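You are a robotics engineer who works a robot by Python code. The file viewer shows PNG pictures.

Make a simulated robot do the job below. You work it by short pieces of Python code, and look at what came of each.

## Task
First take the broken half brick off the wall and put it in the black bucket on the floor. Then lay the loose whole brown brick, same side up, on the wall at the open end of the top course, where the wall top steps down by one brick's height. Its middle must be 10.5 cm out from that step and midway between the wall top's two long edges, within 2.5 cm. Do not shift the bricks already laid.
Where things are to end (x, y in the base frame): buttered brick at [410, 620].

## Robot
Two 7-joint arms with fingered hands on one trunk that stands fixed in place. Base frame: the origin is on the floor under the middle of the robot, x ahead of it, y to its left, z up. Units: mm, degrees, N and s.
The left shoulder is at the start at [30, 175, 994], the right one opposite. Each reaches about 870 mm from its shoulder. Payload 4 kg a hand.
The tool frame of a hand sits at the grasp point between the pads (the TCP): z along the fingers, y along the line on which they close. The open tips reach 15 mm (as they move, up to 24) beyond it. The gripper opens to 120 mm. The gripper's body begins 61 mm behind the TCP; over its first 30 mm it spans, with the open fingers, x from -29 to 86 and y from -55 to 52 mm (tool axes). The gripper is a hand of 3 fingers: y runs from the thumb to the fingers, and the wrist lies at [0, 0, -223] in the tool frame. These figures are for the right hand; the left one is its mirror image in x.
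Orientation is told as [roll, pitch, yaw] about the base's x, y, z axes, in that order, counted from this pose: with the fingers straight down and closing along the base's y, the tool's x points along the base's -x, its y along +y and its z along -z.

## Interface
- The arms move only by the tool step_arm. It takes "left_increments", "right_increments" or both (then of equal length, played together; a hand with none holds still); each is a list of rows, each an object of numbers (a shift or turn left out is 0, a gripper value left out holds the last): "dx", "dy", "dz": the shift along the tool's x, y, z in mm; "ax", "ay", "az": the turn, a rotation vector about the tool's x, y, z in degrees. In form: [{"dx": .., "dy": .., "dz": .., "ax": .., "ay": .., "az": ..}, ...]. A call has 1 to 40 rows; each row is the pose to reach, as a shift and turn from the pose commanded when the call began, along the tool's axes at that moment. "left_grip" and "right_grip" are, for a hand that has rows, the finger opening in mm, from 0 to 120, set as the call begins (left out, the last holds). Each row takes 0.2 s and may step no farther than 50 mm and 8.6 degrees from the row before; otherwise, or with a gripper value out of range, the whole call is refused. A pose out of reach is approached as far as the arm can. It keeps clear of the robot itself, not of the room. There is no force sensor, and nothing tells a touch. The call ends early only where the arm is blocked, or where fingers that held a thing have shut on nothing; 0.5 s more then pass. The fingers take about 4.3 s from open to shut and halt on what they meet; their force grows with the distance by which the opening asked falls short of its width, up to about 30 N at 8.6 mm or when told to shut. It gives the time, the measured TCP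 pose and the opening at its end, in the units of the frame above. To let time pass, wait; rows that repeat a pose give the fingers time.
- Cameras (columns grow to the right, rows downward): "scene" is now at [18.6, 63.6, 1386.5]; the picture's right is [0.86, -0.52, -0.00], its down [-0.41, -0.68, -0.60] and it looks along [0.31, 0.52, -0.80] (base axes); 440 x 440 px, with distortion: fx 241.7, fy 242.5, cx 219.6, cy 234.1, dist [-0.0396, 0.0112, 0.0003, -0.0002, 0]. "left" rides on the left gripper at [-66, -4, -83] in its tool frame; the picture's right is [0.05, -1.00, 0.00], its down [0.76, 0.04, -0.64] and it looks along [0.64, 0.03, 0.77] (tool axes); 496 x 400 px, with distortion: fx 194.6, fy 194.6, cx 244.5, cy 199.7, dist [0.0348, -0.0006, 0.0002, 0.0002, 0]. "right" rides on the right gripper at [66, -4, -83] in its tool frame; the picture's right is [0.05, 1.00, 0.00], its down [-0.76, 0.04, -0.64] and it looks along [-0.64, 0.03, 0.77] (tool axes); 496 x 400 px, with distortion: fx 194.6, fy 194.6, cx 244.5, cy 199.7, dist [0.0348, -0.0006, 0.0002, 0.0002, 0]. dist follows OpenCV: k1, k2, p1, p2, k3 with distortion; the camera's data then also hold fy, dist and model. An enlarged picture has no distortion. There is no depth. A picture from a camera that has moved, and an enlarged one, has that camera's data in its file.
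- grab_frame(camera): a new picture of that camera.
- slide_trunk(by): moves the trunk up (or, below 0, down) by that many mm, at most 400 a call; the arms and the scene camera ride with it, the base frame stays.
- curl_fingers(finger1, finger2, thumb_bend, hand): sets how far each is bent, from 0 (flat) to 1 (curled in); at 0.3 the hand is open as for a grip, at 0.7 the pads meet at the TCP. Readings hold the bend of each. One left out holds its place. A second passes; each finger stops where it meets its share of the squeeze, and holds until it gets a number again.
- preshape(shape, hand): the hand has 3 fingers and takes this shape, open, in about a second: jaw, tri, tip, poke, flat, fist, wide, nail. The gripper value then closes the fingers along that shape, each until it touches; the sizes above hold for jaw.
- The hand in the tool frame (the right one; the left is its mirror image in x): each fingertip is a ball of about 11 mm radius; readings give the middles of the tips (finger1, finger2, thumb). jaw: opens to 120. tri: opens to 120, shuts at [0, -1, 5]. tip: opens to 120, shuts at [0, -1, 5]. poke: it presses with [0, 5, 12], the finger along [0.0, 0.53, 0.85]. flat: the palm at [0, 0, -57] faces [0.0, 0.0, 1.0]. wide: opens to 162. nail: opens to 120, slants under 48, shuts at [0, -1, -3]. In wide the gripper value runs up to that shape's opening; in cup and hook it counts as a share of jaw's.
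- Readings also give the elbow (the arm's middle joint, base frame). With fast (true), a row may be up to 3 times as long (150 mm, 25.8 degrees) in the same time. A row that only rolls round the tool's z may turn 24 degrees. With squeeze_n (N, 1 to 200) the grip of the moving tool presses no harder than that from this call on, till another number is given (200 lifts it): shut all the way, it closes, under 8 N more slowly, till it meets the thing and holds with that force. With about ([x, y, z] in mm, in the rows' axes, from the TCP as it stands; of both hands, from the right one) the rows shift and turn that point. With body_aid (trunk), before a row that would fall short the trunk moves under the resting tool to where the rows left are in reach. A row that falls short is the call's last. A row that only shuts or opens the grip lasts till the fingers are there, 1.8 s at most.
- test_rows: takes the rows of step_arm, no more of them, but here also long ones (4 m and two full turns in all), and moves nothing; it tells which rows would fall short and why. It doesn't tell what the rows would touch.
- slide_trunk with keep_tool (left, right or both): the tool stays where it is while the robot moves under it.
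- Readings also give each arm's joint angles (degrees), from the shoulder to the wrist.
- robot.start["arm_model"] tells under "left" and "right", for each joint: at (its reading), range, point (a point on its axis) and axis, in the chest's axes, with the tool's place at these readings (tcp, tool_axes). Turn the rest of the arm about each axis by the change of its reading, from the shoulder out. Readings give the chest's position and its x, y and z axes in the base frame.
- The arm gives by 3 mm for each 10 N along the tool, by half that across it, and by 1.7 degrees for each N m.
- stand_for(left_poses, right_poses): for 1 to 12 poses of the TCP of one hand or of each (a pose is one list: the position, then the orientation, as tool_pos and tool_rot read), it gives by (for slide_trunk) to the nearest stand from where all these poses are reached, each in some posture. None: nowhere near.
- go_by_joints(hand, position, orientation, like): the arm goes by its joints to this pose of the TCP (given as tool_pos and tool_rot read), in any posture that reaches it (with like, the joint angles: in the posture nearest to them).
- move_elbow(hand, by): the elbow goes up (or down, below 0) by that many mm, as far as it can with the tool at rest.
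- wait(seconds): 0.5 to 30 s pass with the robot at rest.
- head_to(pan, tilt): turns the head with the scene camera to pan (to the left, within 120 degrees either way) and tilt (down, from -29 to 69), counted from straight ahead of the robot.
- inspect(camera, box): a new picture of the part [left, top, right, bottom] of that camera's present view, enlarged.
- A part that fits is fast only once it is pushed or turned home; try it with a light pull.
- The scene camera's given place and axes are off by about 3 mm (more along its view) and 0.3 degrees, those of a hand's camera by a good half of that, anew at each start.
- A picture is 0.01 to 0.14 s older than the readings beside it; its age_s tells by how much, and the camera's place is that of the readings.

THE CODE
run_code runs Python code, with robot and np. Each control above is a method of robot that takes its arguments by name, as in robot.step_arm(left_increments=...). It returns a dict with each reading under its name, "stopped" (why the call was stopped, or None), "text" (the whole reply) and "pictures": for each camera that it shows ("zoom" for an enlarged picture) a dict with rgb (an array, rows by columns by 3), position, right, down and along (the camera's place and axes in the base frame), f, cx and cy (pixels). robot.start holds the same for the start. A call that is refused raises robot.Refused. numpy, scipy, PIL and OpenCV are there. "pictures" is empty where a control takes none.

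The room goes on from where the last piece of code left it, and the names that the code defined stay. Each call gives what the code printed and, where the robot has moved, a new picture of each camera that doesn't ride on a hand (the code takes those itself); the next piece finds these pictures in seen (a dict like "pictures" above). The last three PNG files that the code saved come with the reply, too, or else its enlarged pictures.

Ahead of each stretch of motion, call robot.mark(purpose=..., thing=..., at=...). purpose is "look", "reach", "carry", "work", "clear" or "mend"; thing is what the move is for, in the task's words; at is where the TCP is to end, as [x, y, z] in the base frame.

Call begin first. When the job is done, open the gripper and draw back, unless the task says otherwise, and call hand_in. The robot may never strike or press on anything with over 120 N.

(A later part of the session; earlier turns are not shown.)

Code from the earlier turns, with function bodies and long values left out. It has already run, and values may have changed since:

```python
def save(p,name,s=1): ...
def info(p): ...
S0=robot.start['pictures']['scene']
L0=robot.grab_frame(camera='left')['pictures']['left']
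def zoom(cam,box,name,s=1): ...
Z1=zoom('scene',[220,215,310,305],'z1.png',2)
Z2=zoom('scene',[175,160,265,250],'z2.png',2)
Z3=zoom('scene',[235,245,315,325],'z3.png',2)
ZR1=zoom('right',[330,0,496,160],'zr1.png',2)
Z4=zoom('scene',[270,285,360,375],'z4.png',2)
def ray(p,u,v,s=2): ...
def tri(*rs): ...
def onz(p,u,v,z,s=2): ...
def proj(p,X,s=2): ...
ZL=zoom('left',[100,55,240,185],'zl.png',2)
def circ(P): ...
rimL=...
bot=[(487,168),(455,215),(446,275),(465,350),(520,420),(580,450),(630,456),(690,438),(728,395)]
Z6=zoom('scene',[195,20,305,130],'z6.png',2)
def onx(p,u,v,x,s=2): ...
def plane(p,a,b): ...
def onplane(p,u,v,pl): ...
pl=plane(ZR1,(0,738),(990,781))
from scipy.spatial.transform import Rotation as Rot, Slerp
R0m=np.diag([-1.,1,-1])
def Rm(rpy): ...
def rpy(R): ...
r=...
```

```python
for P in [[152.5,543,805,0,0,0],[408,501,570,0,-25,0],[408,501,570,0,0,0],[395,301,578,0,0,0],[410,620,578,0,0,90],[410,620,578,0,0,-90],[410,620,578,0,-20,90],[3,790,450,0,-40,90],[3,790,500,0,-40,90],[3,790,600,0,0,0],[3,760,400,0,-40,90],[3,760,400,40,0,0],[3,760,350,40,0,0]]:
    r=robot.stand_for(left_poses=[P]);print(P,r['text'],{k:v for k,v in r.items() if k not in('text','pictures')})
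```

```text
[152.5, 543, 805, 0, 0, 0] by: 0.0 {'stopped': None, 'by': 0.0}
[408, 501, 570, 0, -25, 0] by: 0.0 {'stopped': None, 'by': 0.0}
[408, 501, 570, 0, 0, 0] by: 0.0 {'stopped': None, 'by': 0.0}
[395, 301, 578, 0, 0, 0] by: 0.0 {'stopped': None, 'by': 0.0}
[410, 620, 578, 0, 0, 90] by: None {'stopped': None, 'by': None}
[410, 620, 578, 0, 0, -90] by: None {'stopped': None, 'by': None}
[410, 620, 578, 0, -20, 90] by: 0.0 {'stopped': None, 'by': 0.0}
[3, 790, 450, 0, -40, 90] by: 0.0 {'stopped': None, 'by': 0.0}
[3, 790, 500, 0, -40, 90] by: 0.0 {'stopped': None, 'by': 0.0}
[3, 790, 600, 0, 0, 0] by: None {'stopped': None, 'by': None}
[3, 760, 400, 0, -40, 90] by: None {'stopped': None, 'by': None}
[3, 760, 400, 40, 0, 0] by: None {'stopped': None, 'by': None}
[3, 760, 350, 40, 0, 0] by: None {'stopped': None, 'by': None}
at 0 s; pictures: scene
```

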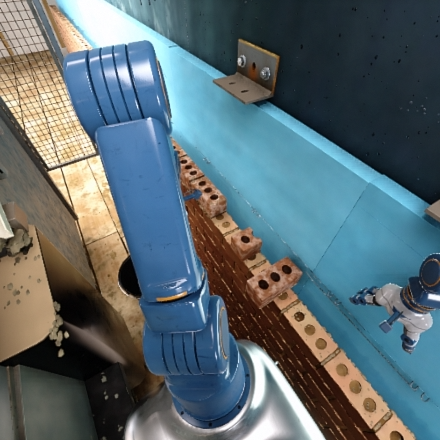

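```python
AM=robot.start['arm_model']['left']
def fk(q,chest=np.array([0,0,993.3])):
    R=np.eye(3);t=np.zeros(3);pts=[]
    for i in range(7):
        a=np.array(AM['axis'][i]);a=a/np.linalg.norm(a);p=np.array(AM['point'][i])
        pts.append(R@p+t+chest)
        Ri=Rot.from_rotvec(a*np.radians(q[i]-AM['at'][i])).as_matrix()
        t=R@(p-Ri@p)+t;R=R@Ri
    return R@np.array(AM['tcp'])+t+chest,R@np.array(AM['tool_axes']).T,np.array(pts)
cur_p=np.array(robot.start['left_tool_pos']);cur_R=Rm(robot.start['left_tool_rot'])
def torows(poses,p0=None,Rr=None):
    p0=cur_p if p0 is None else p0;Rr=cur_R if Rr is None else Rr
    rows=[]
    for p,R in poses:
        d=Rr.T@(np.array(p,float)-p0);a=Rot.from_matrix(Rr.T@R).as_rotvec(degrees=True)
        rows.append(dict(zip(('dx','dy','dz','ax','ay','az'),[round(float(x),3) for x in (*d,*a)])))
    return rows
def T(*Ps):
    r=robot.test_rows(left_increments=torows([(P[:3],Rm(P[3:])) for P in Ps]));print(Ps[-1],'->',r['text']);return r
r=T([300,580,750,0,0,45],[410,620,700,0,0,90],[410,620,578,0,0,90]);print({k:v for k,v in r.items() if k not in('text','pictures')})
for z in (450,400,370,340,300):
    T([100,650,700,0,-20,45],[3,760,500,0,-40,90],[3,760,z,0,-42,90])
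```

```text
[410, 620, 578, 0, 0, 90] -> every row is in reach
left fingertips at the last pose, as now bent (base frame): [[339.0, 634.0, 571.0], [339.0, 604.0, 571.0], [482.0, 619.0, 573.0]]
{'stopped': None, 'every row is in reach': '', 'left fingertips at the last pose, as now bent (base frame)': [[339.0, 634.0, 571.0], [339.0, 604.0, 571.0], [482.0, 619.0, 573.0]]}
[3, 760, 450, 0, -42, 90] -> every row is in reach
left fingertips at the last pose, as now bent (base frame): [[-68.0, 774.0, 454.0], [-68.0, 751.0, 434.0], [75.0, 761.0, 446.0]]
[3, 760, 400, 0, -42, 90] -> every row is in reach
left fingertips at the last pose, as now bent (base frame): [[-68.0, 774.0, 404.0], [-68.0, 751.0, 384.0], [75.0, 761.0, 396.0]]
[3, 760, 370, 0, -42, 90] -> every row is in reach
left fingertips at the last pose, as now bent (base frame): [[-68.0, 774.0, 374.0], [-68.0, 751.0, 354.0], [75.0, 761.0, 366.0]]
[3, 760, 340, 0, -42, 90] -> left hand would fall short: row 3 (row 3: the arm is stretched; short by 12.0 mm and 0.0 degrees; the last pose is in reach with the trunk moved by -50.0 mm; with body_aid the robot looks for a place from which the rows are in reach)
left fingertips at the last pose, as now bent (base frame): [[-68.0, 774.0, 344.0], [-68.0, 751.0, 324.0], [75.0, 761.0, 336.0]]
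[3, 760, 300, 0, -42, 90] -> left hand would fall short: row 3 (row 3: the arm is stretched; short by 53.0 mm and 1.0 degrees; no clear posture reaches the last pose from here; with body_aid the robot looks for a place from which the rows are in reach)
left fingertips at the last pose, as now bent (base frame): [[-68.0, 774.0, 304.0], [-68.0, 751.0, 284.0], [75.0, 761.0, 296.0]]
at 0 s; pictures: scene
```

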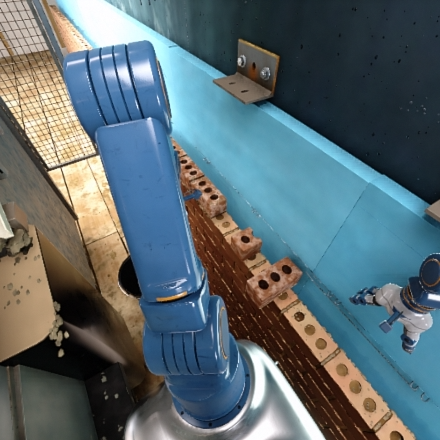

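```python
from scipy.interpolate import PchipInterpolator
cmd=np.array([*robot.start['left_tool_pos'],0,0,0.])
def path(wps,v=35,w=6,start=None,ramp=3):
    W=np.array([cmd if start is None else start]+[list(x) for x in wps],float)
    d=np.maximum(np.linalg.norm(np.diff(W[:,:3],axis=0),axis=1)/v,np.linalg.norm(np.diff(W[:,3:],axis=0),axis=1)/w)
    f=PchipInterpolator(np.r_[0,np.cumsum(d)],W);u=np.linspace(0,d.sum(),600);P=f(u)
    ds=np.maximum(np.linalg.norm(np.diff(P[:,:3],axis=0),axis=1)/v,np.linalg.norm(np.diff(P[:,3:],axis=0),axis=1)/w)
    s=np.r_[0,np.cumsum(ds)];n=1
    while True:
        k=np.arange(n);sp=np.minimum(1,np.minimum(k+0.7,n-k-0.5)/ramp)
        if sp.sum()>=s[-1]:break
        n+=1
    return f(np.interp(np.cumsum(sp)/sp.sum()*s[-1],s,u))
def rows_of(P): return torows([(p[:3],Rm(p[3:])) for p in P],cmd[:3],Rm(cmd[3:]))
def show(r):
    print({k:r.get(k) for k in ('stopped','time','left_tool_pos','left_tool_rot','left_grip_width','left_fingertips','left_joint angles','left_elbow','chest position','trunk travel left (down, up)')})
def test(P): 
    r=robot.test_rows(left_increments=rows_of(P));print(len(P),'rows:',r['text']);return 'every row is in reach' in r['text']
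def go(P,**kw):
    global cmd
    r=robot.step_arm(left_increments=rows_of(P),**kw);cmd=np.array(P[-1],float);show(r);return r
def hand(name):
    p=robot.grab_frame(camera='left')['pictures']['left'];save(p,name,2);return p
robot.mark(purpose='reach',thing='broken half brick',at=[403,501,570])
r=robot.slide_trunk(by=-55);show(r);print(r['right_tool_pos'])
cmd[2]+=r['chest position'][2]-993.3
print(cmd)
P=path([[290,512,715,0,-20,0],[375,501,645,0,-30,0]])
if test(P):
    r=go(P,left_grip=120);L1=hand('l1.png')
```

```text
{'stopped': None, 'time': 1.3, 'left_tool_pos': [152.2, 544.1, 749.3], 'left_tool_rot': [0.0, 0.0, 0.0], 'left_grip_width': 119.7, 'left_fingertips': [[-14.3, 71.1, 5.1], [15.6, 70.5, 4.7], [-0.3, -72.1, 2.6]], 'left_joint angles': [57.3, 10.3, -13.8, 118.7, -7.7, 32.5, 25.3], 'left_elbow': [73.0, 366.8, 1211.4], 'chest position': [1.1, 0.4, 938.4], 'trunk travel left (down, up)': [0.0, 540.0]}
[447.2, 15.2, 752.9]
[152.5 543.1 750.6   0.    0.    0. ]
11 rows: every row is in reach
left fingertips at the last pose, as now bent (base frame): [[390.0, 571.0, 646.0], [364.0, 571.0, 631.0], [376.0, 428.0, 640.0]]
{'stopped': None, 'time': 3.8, 'left_tool_pos': [373.7, 499.3, 641.3], 'left_tool_rot': [-0.2, -30.0, 0.0], 'left_grip_width': 119.7, 'left_fingertips': [[-14.3, 71.1, 5.1], [15.6, 70.5, 4.7], [-0.3, -72.1, 2.6]], 'left_joint angles': [77.3, 37.5, 27.1, 113.2, 30.8, 0.7, -5.8], 'left_elbow': [91.2, 461.8, 1094.0], 'chest position': [1.1, 0.3, 938.3], 'trunk travel left (down, up)': [0.0, 540.0]}
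at 4 s; pictures: scene, l1.png
```

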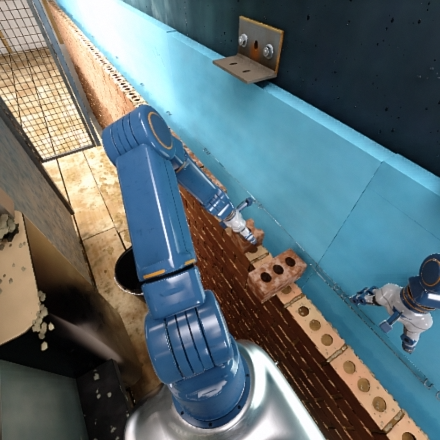

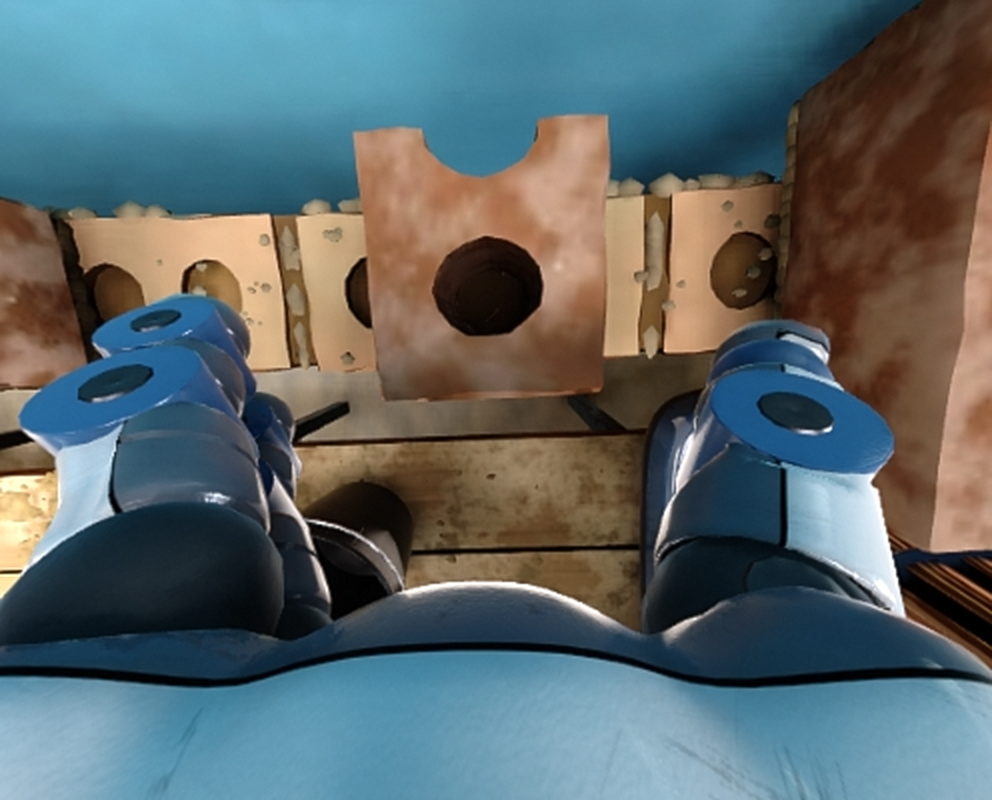

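```python
print(info(L1))
for a,b in [((108,210),(384,400)),((289,117),(354,132)),((409,256),(608,114)),((221,353),(602,392)),((245,238),(488,286))]:
    print(tri(ray(Z1,*a),ray(L1,*b)),onz(L1,*b,591))
print('wall',[tri(ray(Z1,*a),ray(L1,*b)) for a,b in [((177,120),(271,214)),((30,190),(290,368)),((437,432),(645,195)),((279,518),(640,355))]])
print('step',[onz(L1,*b,525).tolist() for b in [(50,212),(82,386)]])
ZL1=zoom('left',[0,70,150,220],'zl1.png',2)
ZL2=zoom('left',[130,225,230,325],'zl2.png',2)
```

```text
{'position': [389.6, 497.7, 746.8], 'right': [-0.0471, -0.9985, -0.0271], 'down': [-0.9837, 0.0417, 0.1747], 'along': [-0.1734, 0.0349, -0.9842], 'f': 194.6, 'cx': 244.5, 'cy': 199.7, 'fy': 194.6, 'dist': [0.0348, -0.0006, 0.0002, 0.0002, 0.0], 'model': 'radial', 'age_s': 0.101}
(array([363.6, 546.8, 585.8]), [1.2, 1.2]) [363.9 546.3 591. ]
(array([465.5, 551.7, 578.3]), [2.1, 2.1]) [461.9 547.3 591. ]
(array([458.7, 457.7, 592. ]), [2.7, 2.7]) [462.1 456.9 591. ]
(array([362.8, 458.3, 590.5]), [0.7, 0.7]) [363.5 458.  591. ]
(array([406.2, 502.5, 586.4]), [1.2, 1.2]) [406.7 501.7 591. ]
wall [(array([471.7, 643.7, 473.5]), [1.2, 1.2]), (array([373.2, 625.7, 506.4]), [3.1, 3.1]), (array([456.4, 416.1, 511. ]), [2.4, 2.4]), (array([370.9, 416.3, 512.2]), [0.7, 0.7])]
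step [[460.6, 731.9, 525.0], [368.5, 738.2, 525.0]]
zl1.png (394, 496, 3) {'position': [389.6, 497.7, 746.8], 'right': [-0.0471, -0.9985, -0.0271], 'down': [-0.9837, 0.0417, 0.1747], 'along': [-0.1734, 0.0349, -0.9842], 'f': 521.7, 'cx': 659.1, 'cy': 340.3, 'age_s': 0.101}
zl2.png (394, 496, 3) {'position': [389.6, 497.7, 746.8], 'right': [-0.0471, -0.9985, -0.0271], 'down': [-0.9837, 0.0417, 0.1747], 'along': [-0.1734, 0.0349, -0.9842], 'f': 778.8, 'cx': 503.1, 'cy': -100.1, 'age_s': 0.101}
at 4 s; pictures: zl1.png, zl2.png
```

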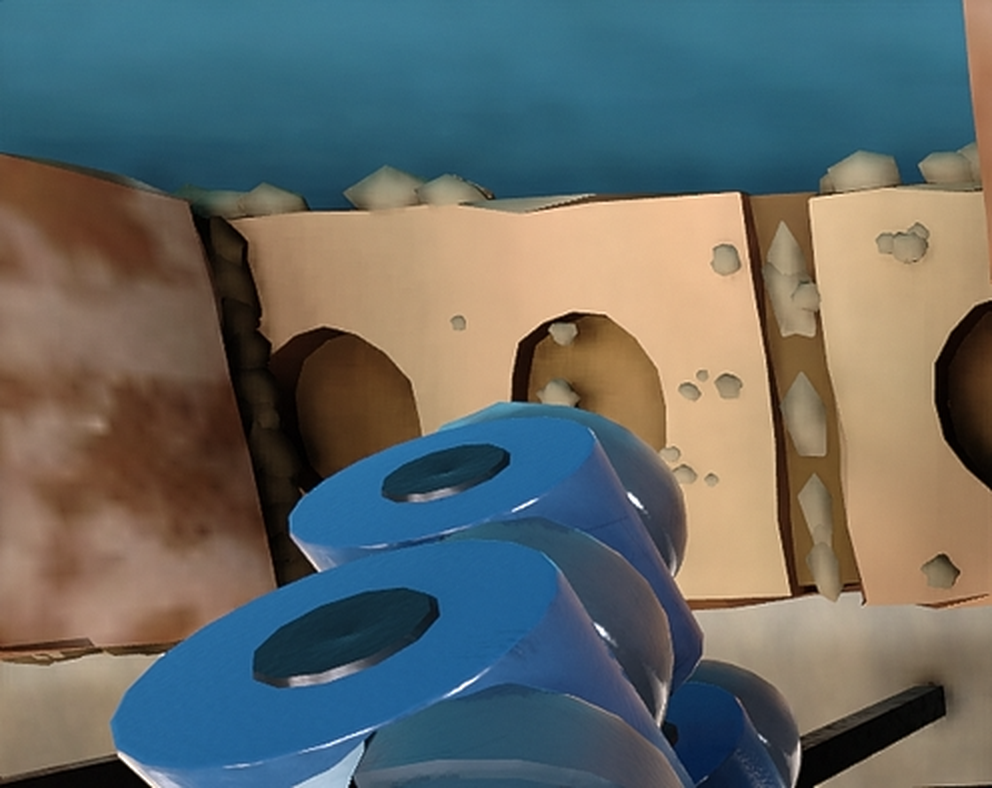

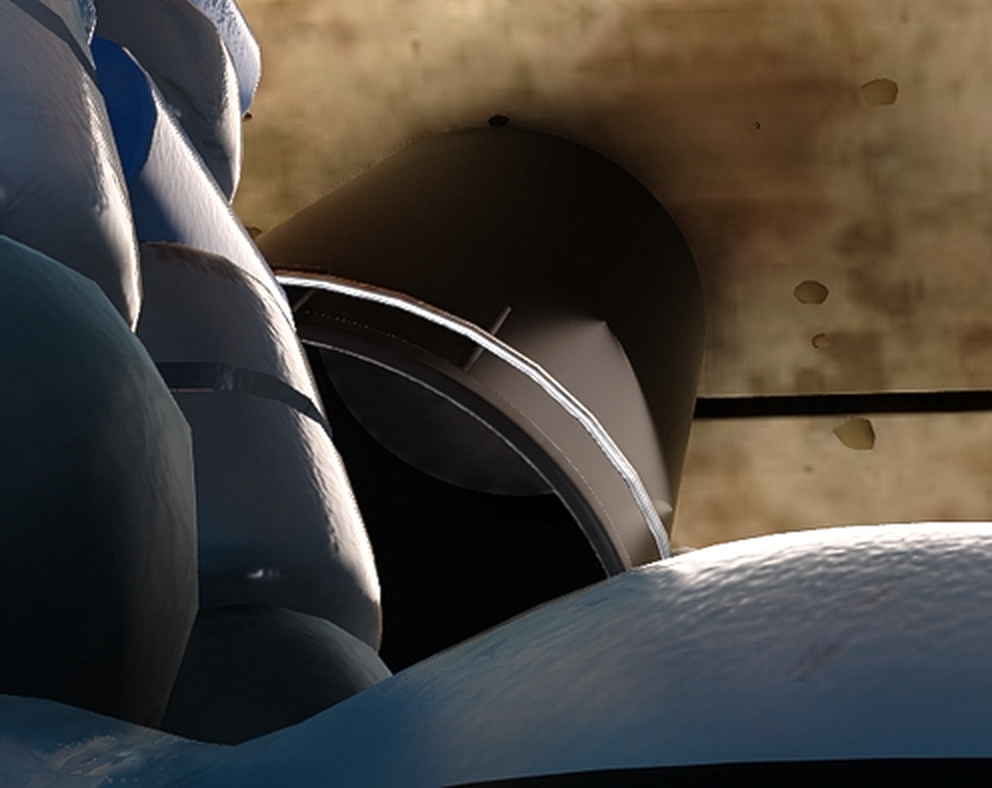

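```python
P=path([[406,503,572,0,-30,0]],v=28,ramp=2)
if test(P):
    r=go(P)
    r=go([cmd.copy()],left_grip=0);print(r['text'])
    L2=hand('l2.png')
```

```text
5 rows: every row is in reach
left fingertips at the last pose, as now bent (base frame): [[421.0, 573.0, 573.0], [395.0, 573.0, 558.0], [407.0, 430.0, 567.0]]
{'stopped': None, 'time': 5.2, 'left_tool_pos': [403.5, 501.2, 572.2], 'left_tool_rot': [-0.3, -29.9, 0.1], 'left_grip_width': 119.9, 'left_fingertips': [[-14.3, 71.1, 5.1], [15.1, 70.8, 4.2], [-0.6, -73.2, 2.2]], 'left_joint angles': [72.6, 50.4, 24.4, 103.1, 29.2, -2.4, -6.6], 'left_elbow': [130.5, 482.2, 1025.3], 'chest position': [-1.2, 0.5, 937.9], 'trunk travel left (down, up)': [0.0, 540.0]}
{'stopped': None, 'time': 6.9, 'left_tool_pos': [403.7, 501.7, 571.7], 'left_tool_rot': [-0.2, -29.8, 0.1], 'left_grip_width': 109.9, 'left_fingertips': [[-15.2, 53.4, 5.4], [14.8, 70.9, 4.4], [-1.0, -71.8, 2.7]], 'left_joint angles': [72.4, 50.4, 24.3, 103.0, 29.3, -2.4, -6.5], 'left_elbow': [128.1, 480.3, 1026.4], 'chest position': [-1.1, 0.6, 937.8], 'trunk travel left (down, up)': [0.0, 540.0]}
time: 6.9
left_tool_pos: [403.7, 501.7, 571.7]
left_tool_rot: [-0.2, -29.8, 0.1]
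left_grip_width: 109.9
left_shape: jaw
left_bend: [0.42, 0.3, 0.31]
left_fingertips: [[-15.2, 53.4, 5.4], [14.8, 70.9, 4.4], [-1.0, -71.8, 2.7]]
left_joint angles: [72.4, 50.4, 24.3, 103.0, 29.3, -2.4, -6.5]
left_elbow: [128.1, 480.3, 1026.4]
right_tool_pos: [446.2, 13.1, 752.9]
right_tool_rot: [0.0, -0.1, 0.0]
right_grip_width: 119.9
right_shape: jaw
right_bend: [0.3, 0.3, 0.3]
right_fingertips: [[15.4, 69.9, 5.7], [-14.8, 70.5, 4.6], [0.2, -72.1, 3.0]]
right_joint angles: [-24.8, 45.2, -0.3, 102.0, -26.1, 44.5, -44.9]
right_elbow: [269.7, -143.2, 1168.9]
left joints allow a turn about the tool's z of: [290.0, -270.0]
trunk travel left (down, up): [0.0, 540.0]
chest position: [-1.1, 0.6, 937.8]
chest axes: [[1.0, 0.0, 0.0003], [0.0, 1.0, 0.0006], [-0.0003, -0.0006, 1.0]]
head pan, tilt: [59.0, 53.0]
at 7 s; pictures: scene, l2.png
```

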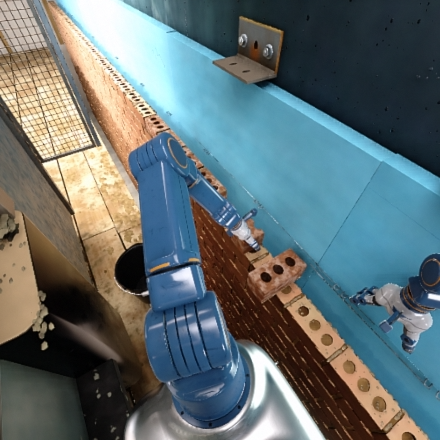

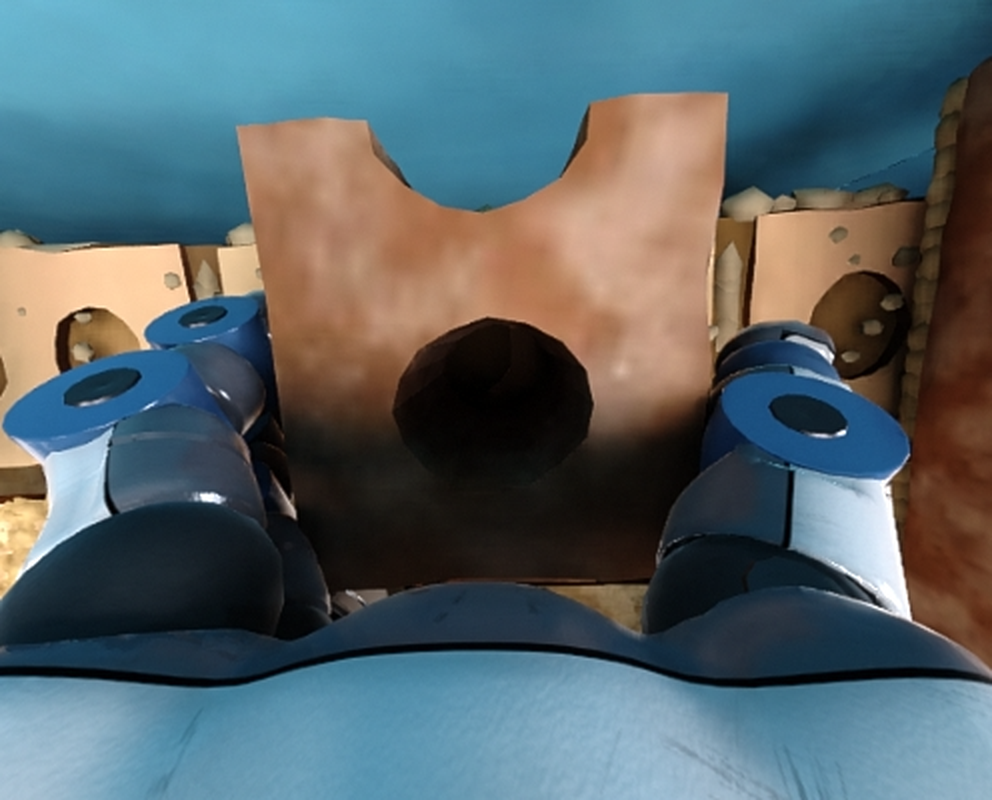

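```python
r=robot.grab_frame(camera='left');print(r['text'])
print([onz(L2,*b,590).tolist() for b in [(236,126),(728,93),(493,400)]])
Za=zoom('left',[300,130,480,330],'za.png',2)
Zb=zoom('left',[0,130,200,330],'zb.png',2)
Zc=zoom('scene',[212,198,282,268],'zc.png',2)
```

```text
taken
[[462.6, 547.1, 590.0], [462.7, 453.4, 590.0], [406.4, 499.6, 590.0]]
za.png (394, 496, 3) {'position': [421.9, 497.6, 674.9], 'right': [-0.046, -0.9986, -0.0246], 'down': [-0.9828, 0.0409, 0.1798], 'along': [-0.1786, 0.0324, -0.9833], 'f': 389.1, 'cx': 4.3, 'cy': 138.3, 'age_s': 0.106}
zb.png (394, 496, 3) {'position': [421.9, 497.6, 674.9], 'right': [-0.046, -0.9986, -0.0246], 'down': [-0.9828, 0.0409, 0.1798], 'along': [-0.1786, 0.0324, -0.9833], 'f': 388.6, 'cx': 491.0, 'cy': 138.2, 'age_s': 0.106}
zc.png (440, 440, 3) {'position': [17.9, 62.7, 1331.3], 'right': [0.8569, -0.5155, -0.0001], 'down': [-0.4116, -0.684, -0.6022], 'along': [0.3104, 0.5161, -0.7983], 'f': 1514.8, 'cx': 47.4, 'cy': 227.1, 'age_s': 0.119}
at 7 s; pictures: za.png, zb.png, zc.png
```

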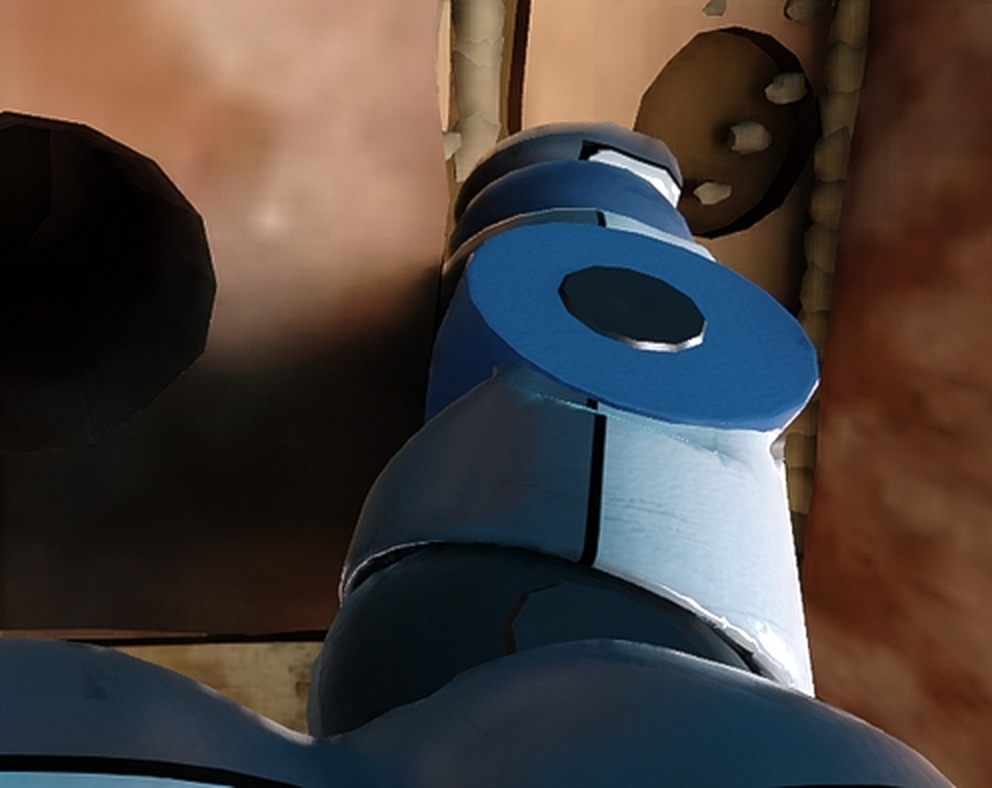

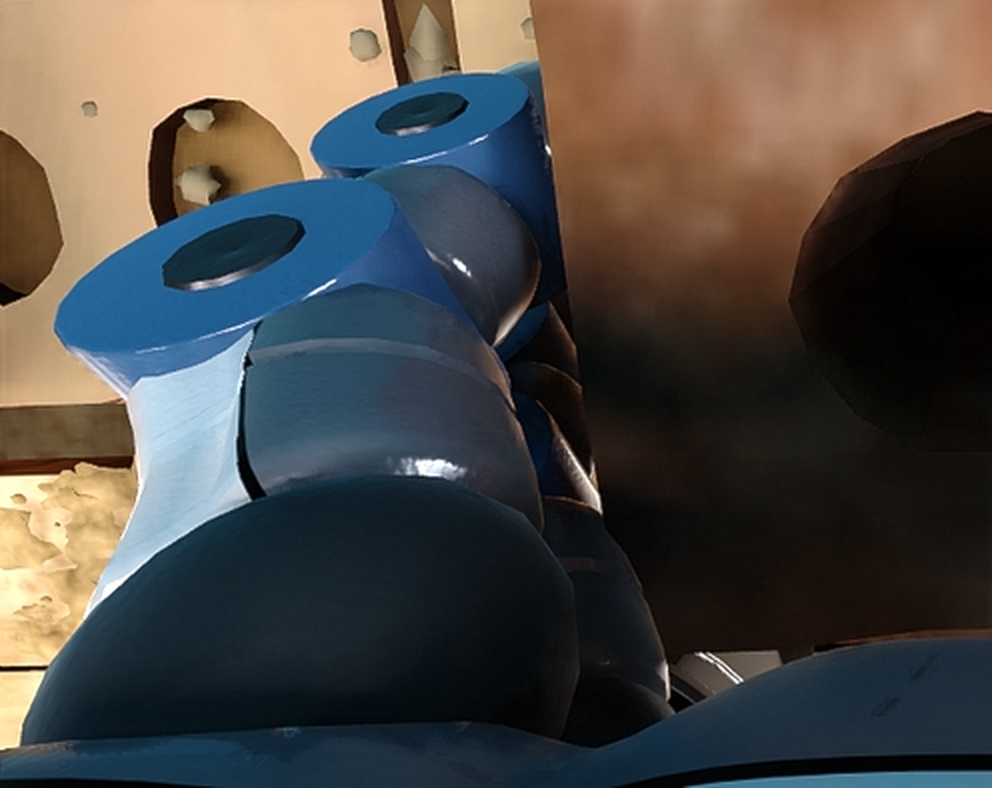

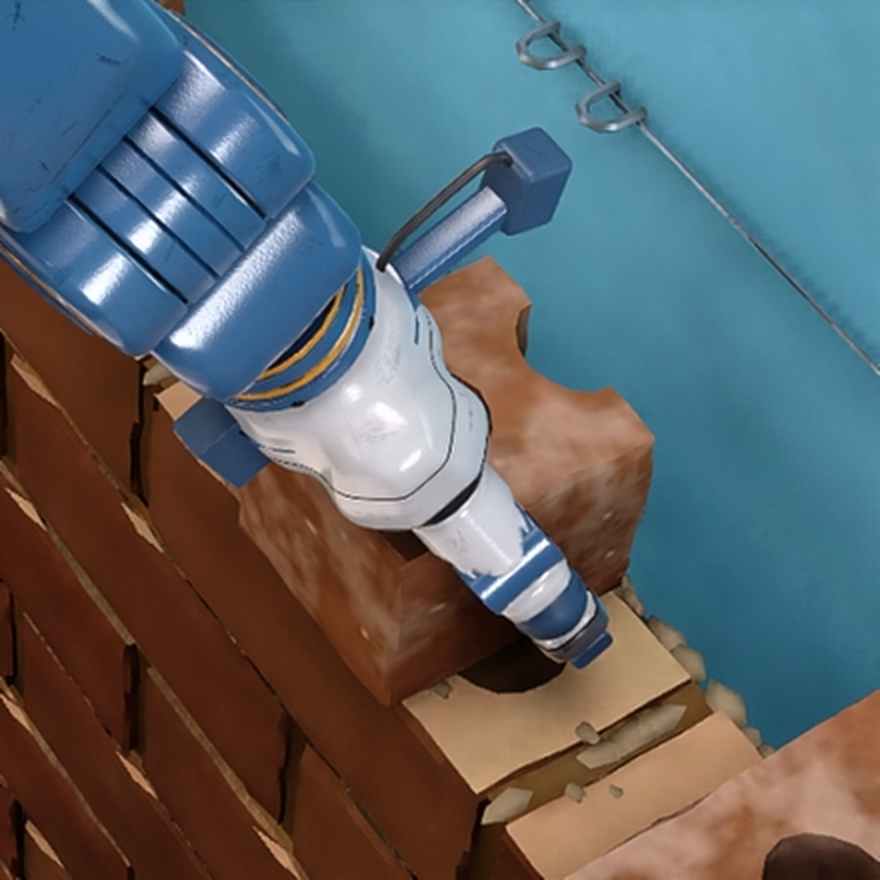

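```python
def toolcam(p,pos,rot):
    R=Rm(rot);q=dict(p);q['position']=R.T@(np.array(p['position'])-pos)
    for k in('right','down','along'):q[k]=R.T@np.array(p[k])
    return q
TC=toolcam(L2,np.array([403.7,501.7,571.7]),[-0.2,-29.8,0.1]);print(info(TC))
TC1=toolcam(L1,np.array([373.7, 499.3, 641.3]),[-0.2,-30,0.0]);print(info(TC1))
TC['position']=np.array([-66,-4,-83.])
for x in (-27,-30):
    print('f1 open mid,dist',onx(TC,115,381,x),onx(TC,153,320,x),' now',onx(TC,102,387,x),onx(TC,203,316,x),'disc ends',onx(TC,3,428,x),onx(TC,187,360,x),onx(TC,145,335,x),onx(TC,259,303,x))
for x in (-13,-16):
    print('thumb open',onx(TC,797,410,x),'now',onx(TC,808,414,x),'disc ends',onx(TC,720,392,x),onx(TC,909,447,x))
```

```text
{'position': [-67.0748, -4.4128, -80.4971], 'right': [0.0537, -0.9985, 0.0011], 'down': [0.7634, 0.0404, -0.6446], 'along': [0.6436, 0.0354, 0.7644], 'f': 194.6, 'cx': 244.5, 'cy': 199.7, 'fy': 194.6, 'dist': [0.0348, -0.0006, 0.0002, 0.0002, 0.0], 'model': 'radial', 'age_s': 0.106}
{'position': [-66.5198, -1.8912, -83.4096], 'right': [0.0543, -0.9985, 0.0034], 'down': [0.7646, 0.0395, -0.6433], 'along': [0.6423, 0.0376, 0.7655], 'f': 194.6, 'cx': 244.5, 'cy': 199.7, 'fy': 194.6, 'dist': [0.0348, -0.0006, 0.0002, 0.0002, 0.0], 'model': 'radial', 'age_s': 0.101}
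f1 open mid,dist [-27.   63.7 -27.4] [-27.   72.1  -4.8]  now [-27.   64.6 -29.1] [-27.   61.8  -3.8] disc ends [-27.   71.9 -38.6] [-27.   54.8 -21.6] [-27.   69.4 -11.4] [-27.   51.9   1.7]
f1 open mid,dist [-30.   58.5 -31.7] [-30.   66.3 -10.9]  now [-30.   59.3 -33.2] [-30.   56.8  -9.9] disc ends [-30.   66.  -42.1] [-30.   50.2 -26.3] [-30.   63.7 -16.9] [-30.   47.6  -4.8]
thumb open [-13.  -59.4 -26.6] now [-13.  -60.6 -27.8] disc ends [-13.  -48.2 -20.5] [-13.  -71.  -36.6]
thumb open [-16.  -56.3 -29.8] now [-16.  -57.4 -31. ] disc ends [-16.  -45.7 -24. ] [-16.  -67.2 -39.2]
at 7 s; pictures: none, as the robot has not moved
```

```python
robot.mark(purpose='mend',thing='broken half brick',at=[410,502,584])
a=cmd.copy();b=np.array([410.5,503,586,0,-15,0.])
P=np.array([a+(b-a)*t for t in (0.03,0.3,0.7,1)])
r=go(P,left_grip=120)
r=go([cmd.copy()],left_grip=0);print(r['left_bend'])
L3=hand('l3.png');Zc=zoom('scene',[212,198,282,268],'zc.png',2)
```

```text
{'stopped': None, 'time': 8.2, 'left_tool_pos': [410.6, 500.5, 583.5], 'left_tool_rot': [-0.1, -15.0, 0.1], 'left_grip_width': 117.1, 'left_fingertips': [[-14.7, 64.8, 4.8], [14.8, 70.9, 4.4], [0.1, -72.6, 3.5]], 'left_joint angles': [36.4, 47.2, -15.6, 97.0, 35.4, 14.5, 10.1], 'left_elbow': [241.8, 400.5, 1069.0], 'chest position': [-0.6, 0.0, 937.3], 'trunk travel left (down, up)': [0.0, 540.0]}
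{'stopped': None, 'time': 10.8, 'left_tool_pos': [410.2, 500.8, 582.5], 'left_tool_rot': [0.1, -14.9, 0.0], 'left_grip_width': 83.3, 'left_fingertips': [[-15.3, 50.8, 5.1], [15.0, 52.1, 5.7], [0.4, -54.2, 3.2]], 'left_joint angles': [36.4, 47.2, -15.6, 97.0, 35.4, 14.2, 10.1], 'left_elbow': [242.6, 398.7, 1068.6], 'chest position': [-0.2, 0.2, 937.3], 'trunk travel left (down, up)': [0.0, 540.0]}
[0.43, 0.43, 0.42]
zc.png (440, 440, 3) {'position': [19.0, 64.0, 1331.1], 'right': [0.8569, -0.5155, -0.0004], 'down': [-0.4122, -0.6847, -0.6011], 'along': [0.3096, 0.5152, -0.7992], 'f': 1514.8, 'cx': 47.4, 'cy': 227.1, 'age_s': 0.106}
at 11 s; pictures: scene, l3.png, zc.png
```

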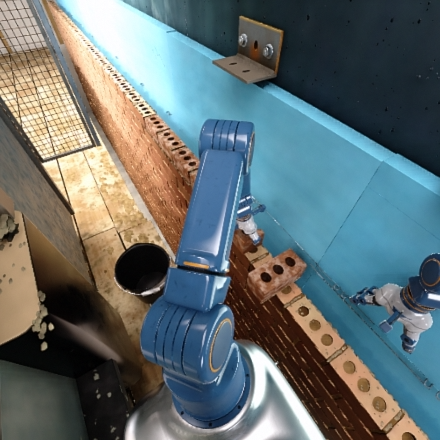

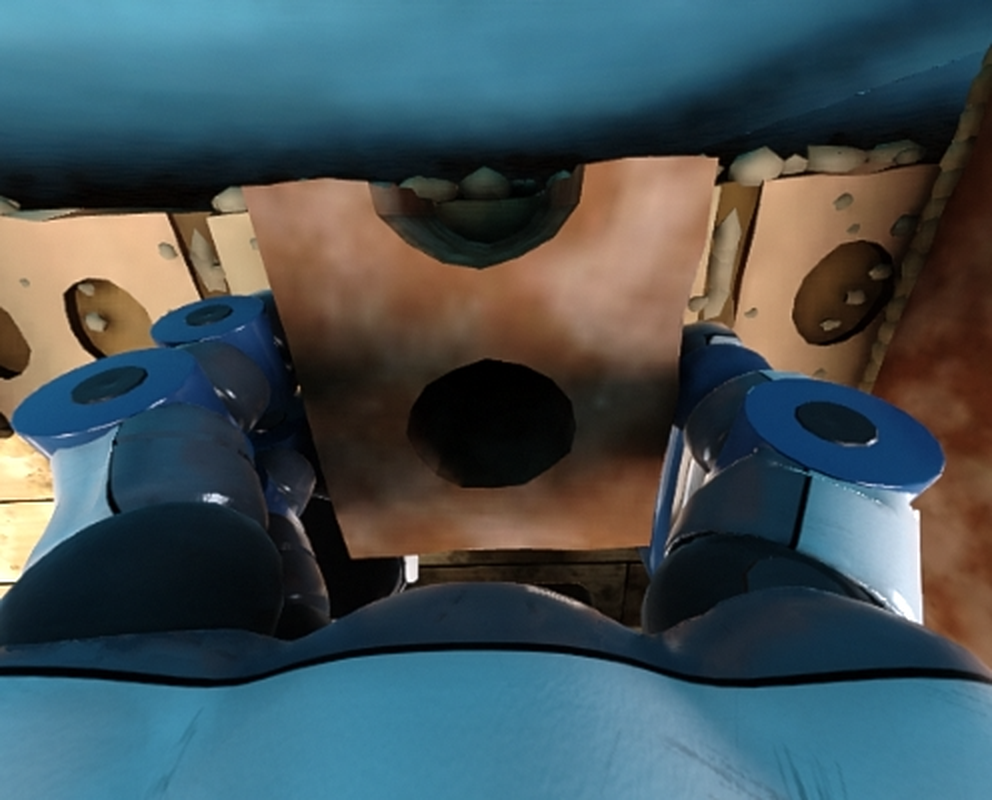

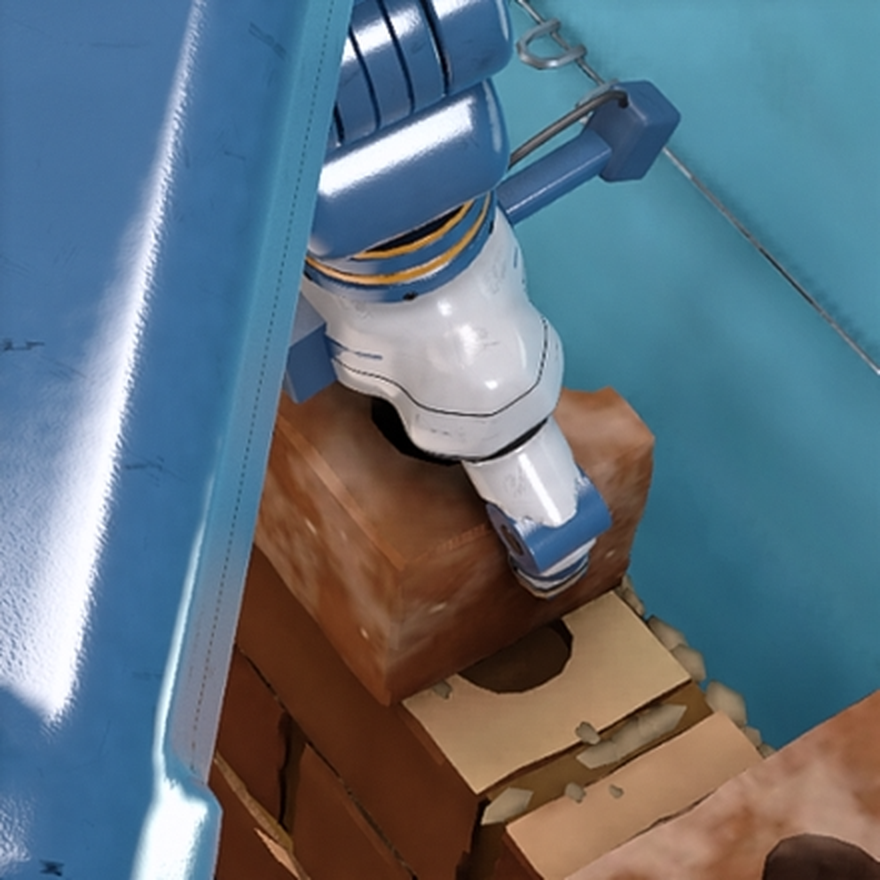

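```python
Z8=zoom('scene',[105,232,185,312],'z8.png',2)
robot.mark(purpose='carry',thing='broken half brick',at=[2,752,305])
P=path([[400,503,622,0,-15,0]],v=20,ramp=2)
r=go(P)
L4=hand('l4.png')
```

```text
z8.png (440, 440, 3) {'position': [19.0, 64.0, 1331.1], 'right': [0.8569, -0.5155, -0.0004], 'down': [-0.4122, -0.6847, -0.6011], 'along': [0.3096, 0.5152, -0.7992], 'f': 1307.8, 'cx': 627.5, 'cy': 13.1, 'age_s': 0.106}
{'stopped': None, 'time': 11.9, 'left_tool_pos': [400.1, 501.2, 620.8], 'left_tool_rot': [-0.2, -15.0, 0.0], 'left_grip_width': 83.4, 'left_fingertips': [[-15.3, 50.8, 5.1], [16.6, 52.4, 4.8], [0.4, -54.2, 3.2]], 'left_joint angles': [34.1, 41.2, -18.3, 101.3, 34.0, 16.6, 11.1], 'left_elbow': [226.4, 391.6, 1103.0], 'chest position': [1.3, 0.7, 937.1], 'trunk travel left (down, up)': [0.0, 540.0]}
at 12 s; pictures: scene, z8.png, l4.png
```

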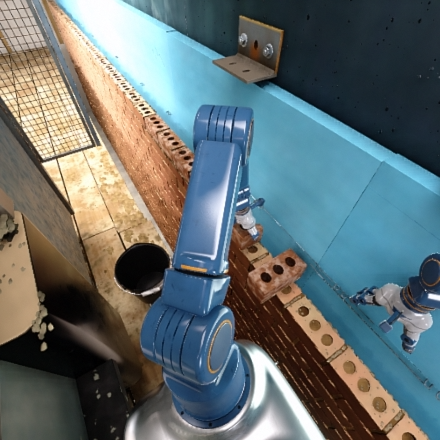

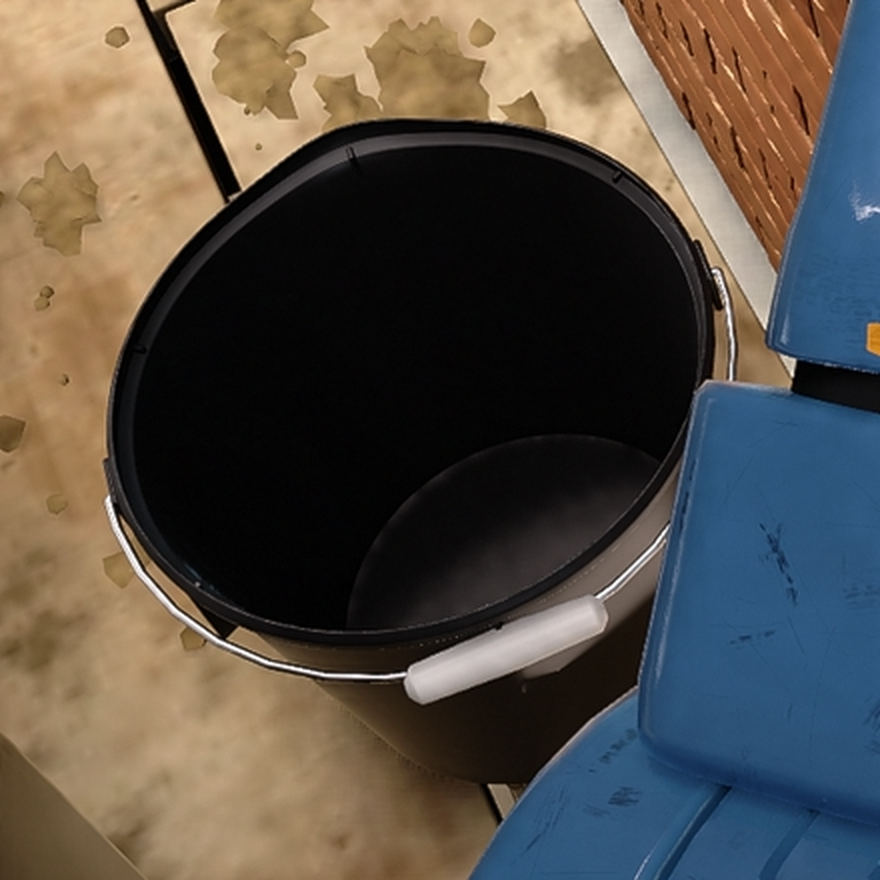

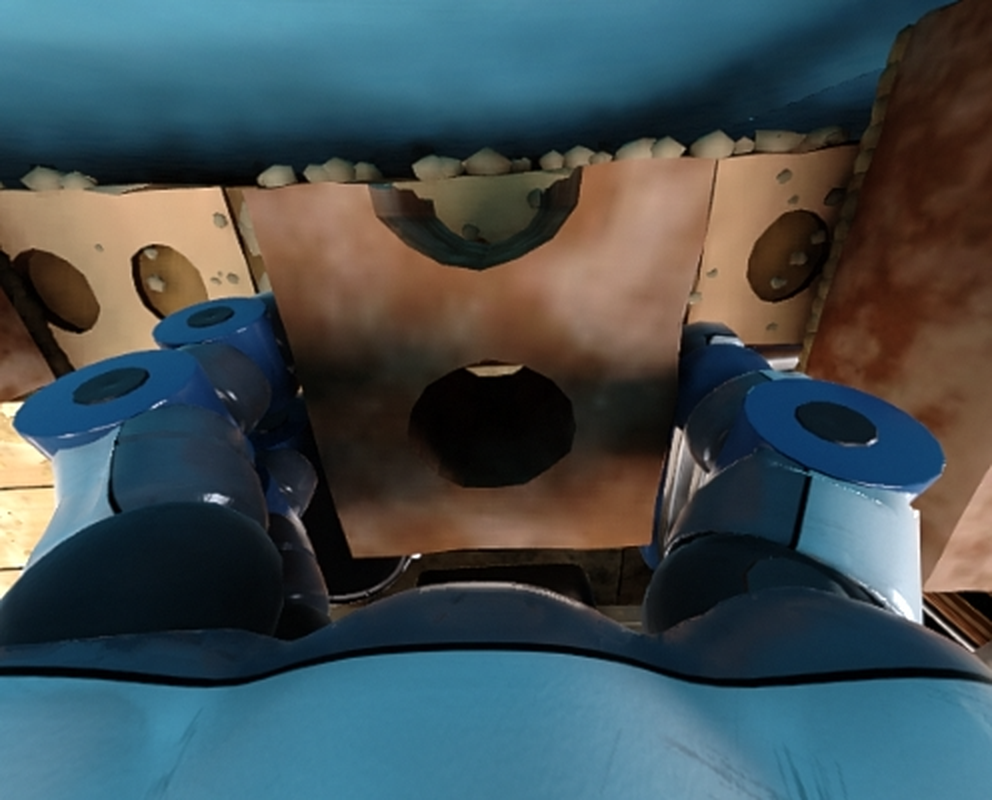

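```python
rim8=[(160,268),(120,350),(108,430),(125,520),(180,587),(260,630),(370,644),(470,626),(560,580),(640,510),(714,340),(700,255),(650,185),(570,138)]
bot8=[(348,620),(360,570),(400,510),(460,462),(530,436),(600,436),(655,457)]
for z in (240,250,260,270):print(z,circ([onz(Z8,*p,z) for p in rim8])[:2],circ([onz(ZL,*p,z) for p in rimL])[:2])
for z in (0,8,15):print(z,circ([onz(Z8,*p,z) for p in bot8])[:2],circ([onz(ZL,*p,z) for p in bot])[:2])
for z in (296,290):
    P=path([[280,520,628,0,-15,14],[120,630,570,0,-22,55],[12,728,420,0,-36,88],[2,745,z,0,-41,92]],v=38,w=6)
    test(P)
```

```text
240 (array([ -5.2, 802.3]), np.float64(141.9)) (array([ -4.9, 799. ]), np.float64(143.9))
250 (array([ -5. , 795.6]), np.float64(140.6)) (array([ -1.4, 795. ]), np.float64(141.7))
260 (array([ -4.7, 788.8]), np.float64(139.3)) (array([  2. , 790.9]), np.float64(139.4))
270 (array([ -4.5, 782. ]), np.float64(138.0)) (array([  5.5, 786.9]), np.float64(137.2))
0 (array([ -3.9, 788.9]), np.float64(101.6)) (array([-2.000e-01,  7.923e+02]), np.float64(101.3))
8 (array([ -3.7, 784.6]), np.float64(101.0)) (array([  1.8, 789.9]), np.float64(100.4))
15 (array([ -3.6, 780.8]), np.float64(100.5)) (array([  3.6, 788. ]), np.float64(99.6))
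23 rows: every row is in reach
left fingertips at the last pose, as now bent (base frame): [[-50.0, 757.0, 300.0], [-50.0, 734.0, 280.0], [55.0, 748.0, 292.0]]
23 rows: every row is in reach
left fingertips at the last pose, as now bent (base frame): [[-50.0, 757.0, 294.0], [-50.0, 734.0, 274.0], [55.0, 748.0, 286.0]]
at 12 s; pictures: scene
```

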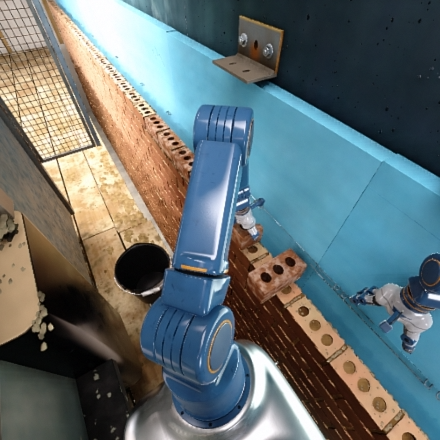

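```python
robot.mark(purpose='carry',thing='broken half brick',at=[-1,746,293])
P=path([[280,520,628,0,-15,14],[120,630,570,0,-22,55],[10,728,420,0,-36,88],[-1,746,293,0,-41,92]],v=38,w=6,ramp=4)
if test(P):
    r=go(P);L5=hand('l5.png')
```

```text
24 rows: every row is in reach
left fingertips at the last pose, as now bent (base frame): [[-53.0, 758.0, 297.0], [-53.0, 735.0, 277.0], [52.0, 749.0, 289.0]]
{'stopped': None, 'time': 17.9, 'left_tool_pos': [0.4, 745.2, 293.0], 'left_tool_rot': [0.1, -41.0, 91.8], 'left_grip_width': 83.5, 'left_fingertips': [[-15.3, 50.8, 5.1], [15.9, 50.4, 4.8], [0.4, -54.2, 3.2]], 'left_joint angles': [104.3, 111.0, 53.2, 27.2, 0.4, -13.2, 31.8], 'left_elbow': [-15.9, 411.1, 707.0], 'chest position': [0.7, 0.7, 938.2], 'trunk travel left (down, up)': [0.0, 540.0]}
at 18 s; pictures: scene, l5.png
```

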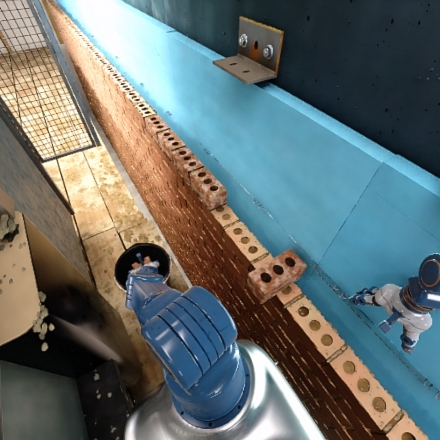

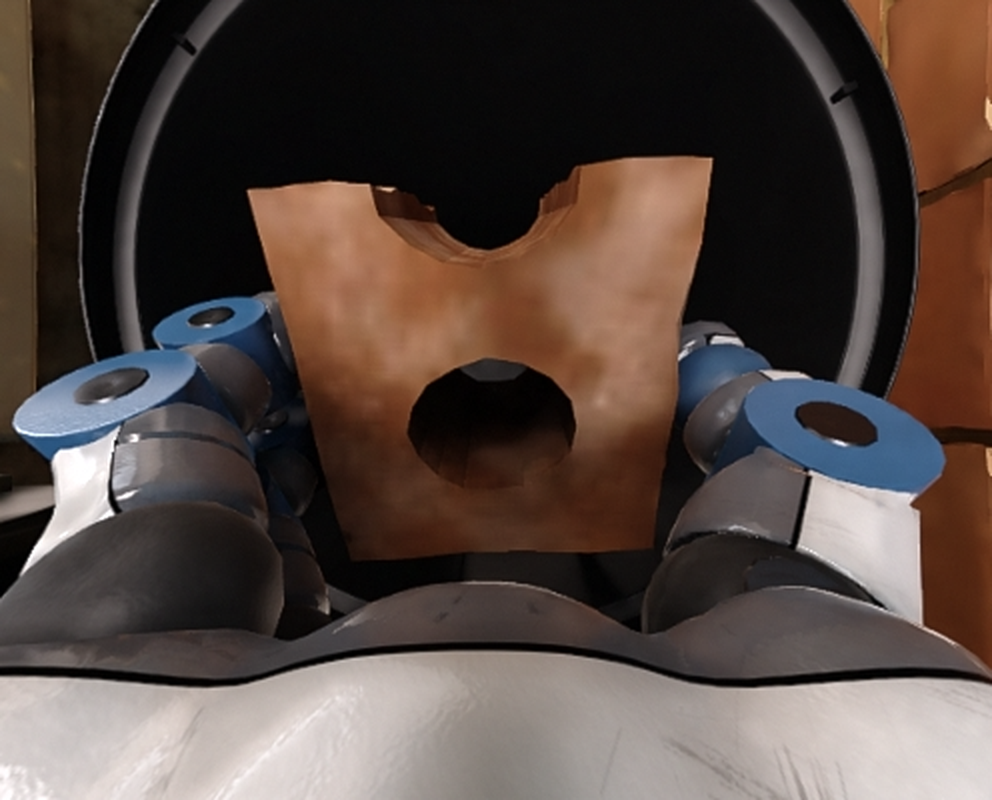

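```python
robot.mark(purpose='clear',thing='broken half brick',at=[-1,746,293])
r=go([cmd.copy()],left_grip=120)
L6=hand('l6.png')
Z9=zoom('scene',[180,155,265,240],'z9.png',2)
Z10=zoom('scene',[238,235,318,315],'z10.png',2)
```

```text
{'stopped': None, 'time': 19.9, 'left_tool_pos': [1.3, 744.1, 290.9], 'left_tool_rot': [0.1, -41.0, 91.8], 'left_grip_width': 119.1, 'left_fingertips': [[-15.5, 69.7, 4.7], [15.2, 70.1, 5.4], [0.2, -71.8, 3.1]], 'left_joint angles': [104.3, 111.3, 54.3, 26.9, 0.8, -13.1, 30.2], 'left_elbow': [-13.5, 409.3, 705.0], 'chest position': [-0.2, 0.3, 938.0], 'trunk travel left (down, up)': [0.0, 540.0]}
z9.png (440, 440, 3) {'position': [18.4, 63.6, 1331.4], 'right': [0.8569, -0.5155, -0.0001], 'down': [-0.4119, -0.6845, -0.6016], 'along': [0.3101, 0.5155, -0.7988], 'f': 1244.4, 'cx': 204.7, 'cy': 408.8, 'age_s': 0.107}
z10.png (440, 440, 3) {'position': [18.4, 63.6, 1331.4], 'right': [0.8569, -0.5155, -0.0001], 'down': [-0.4119, -0.6845, -0.6016], 'along': [0.3101, 0.5155, -0.7988], 'f': 1312.1, 'cx': -100.1, 'cy': -3.7, 'age_s': 0.107}
at 20 s; pictures: scene, l6.png, z9.png, z10.png
```

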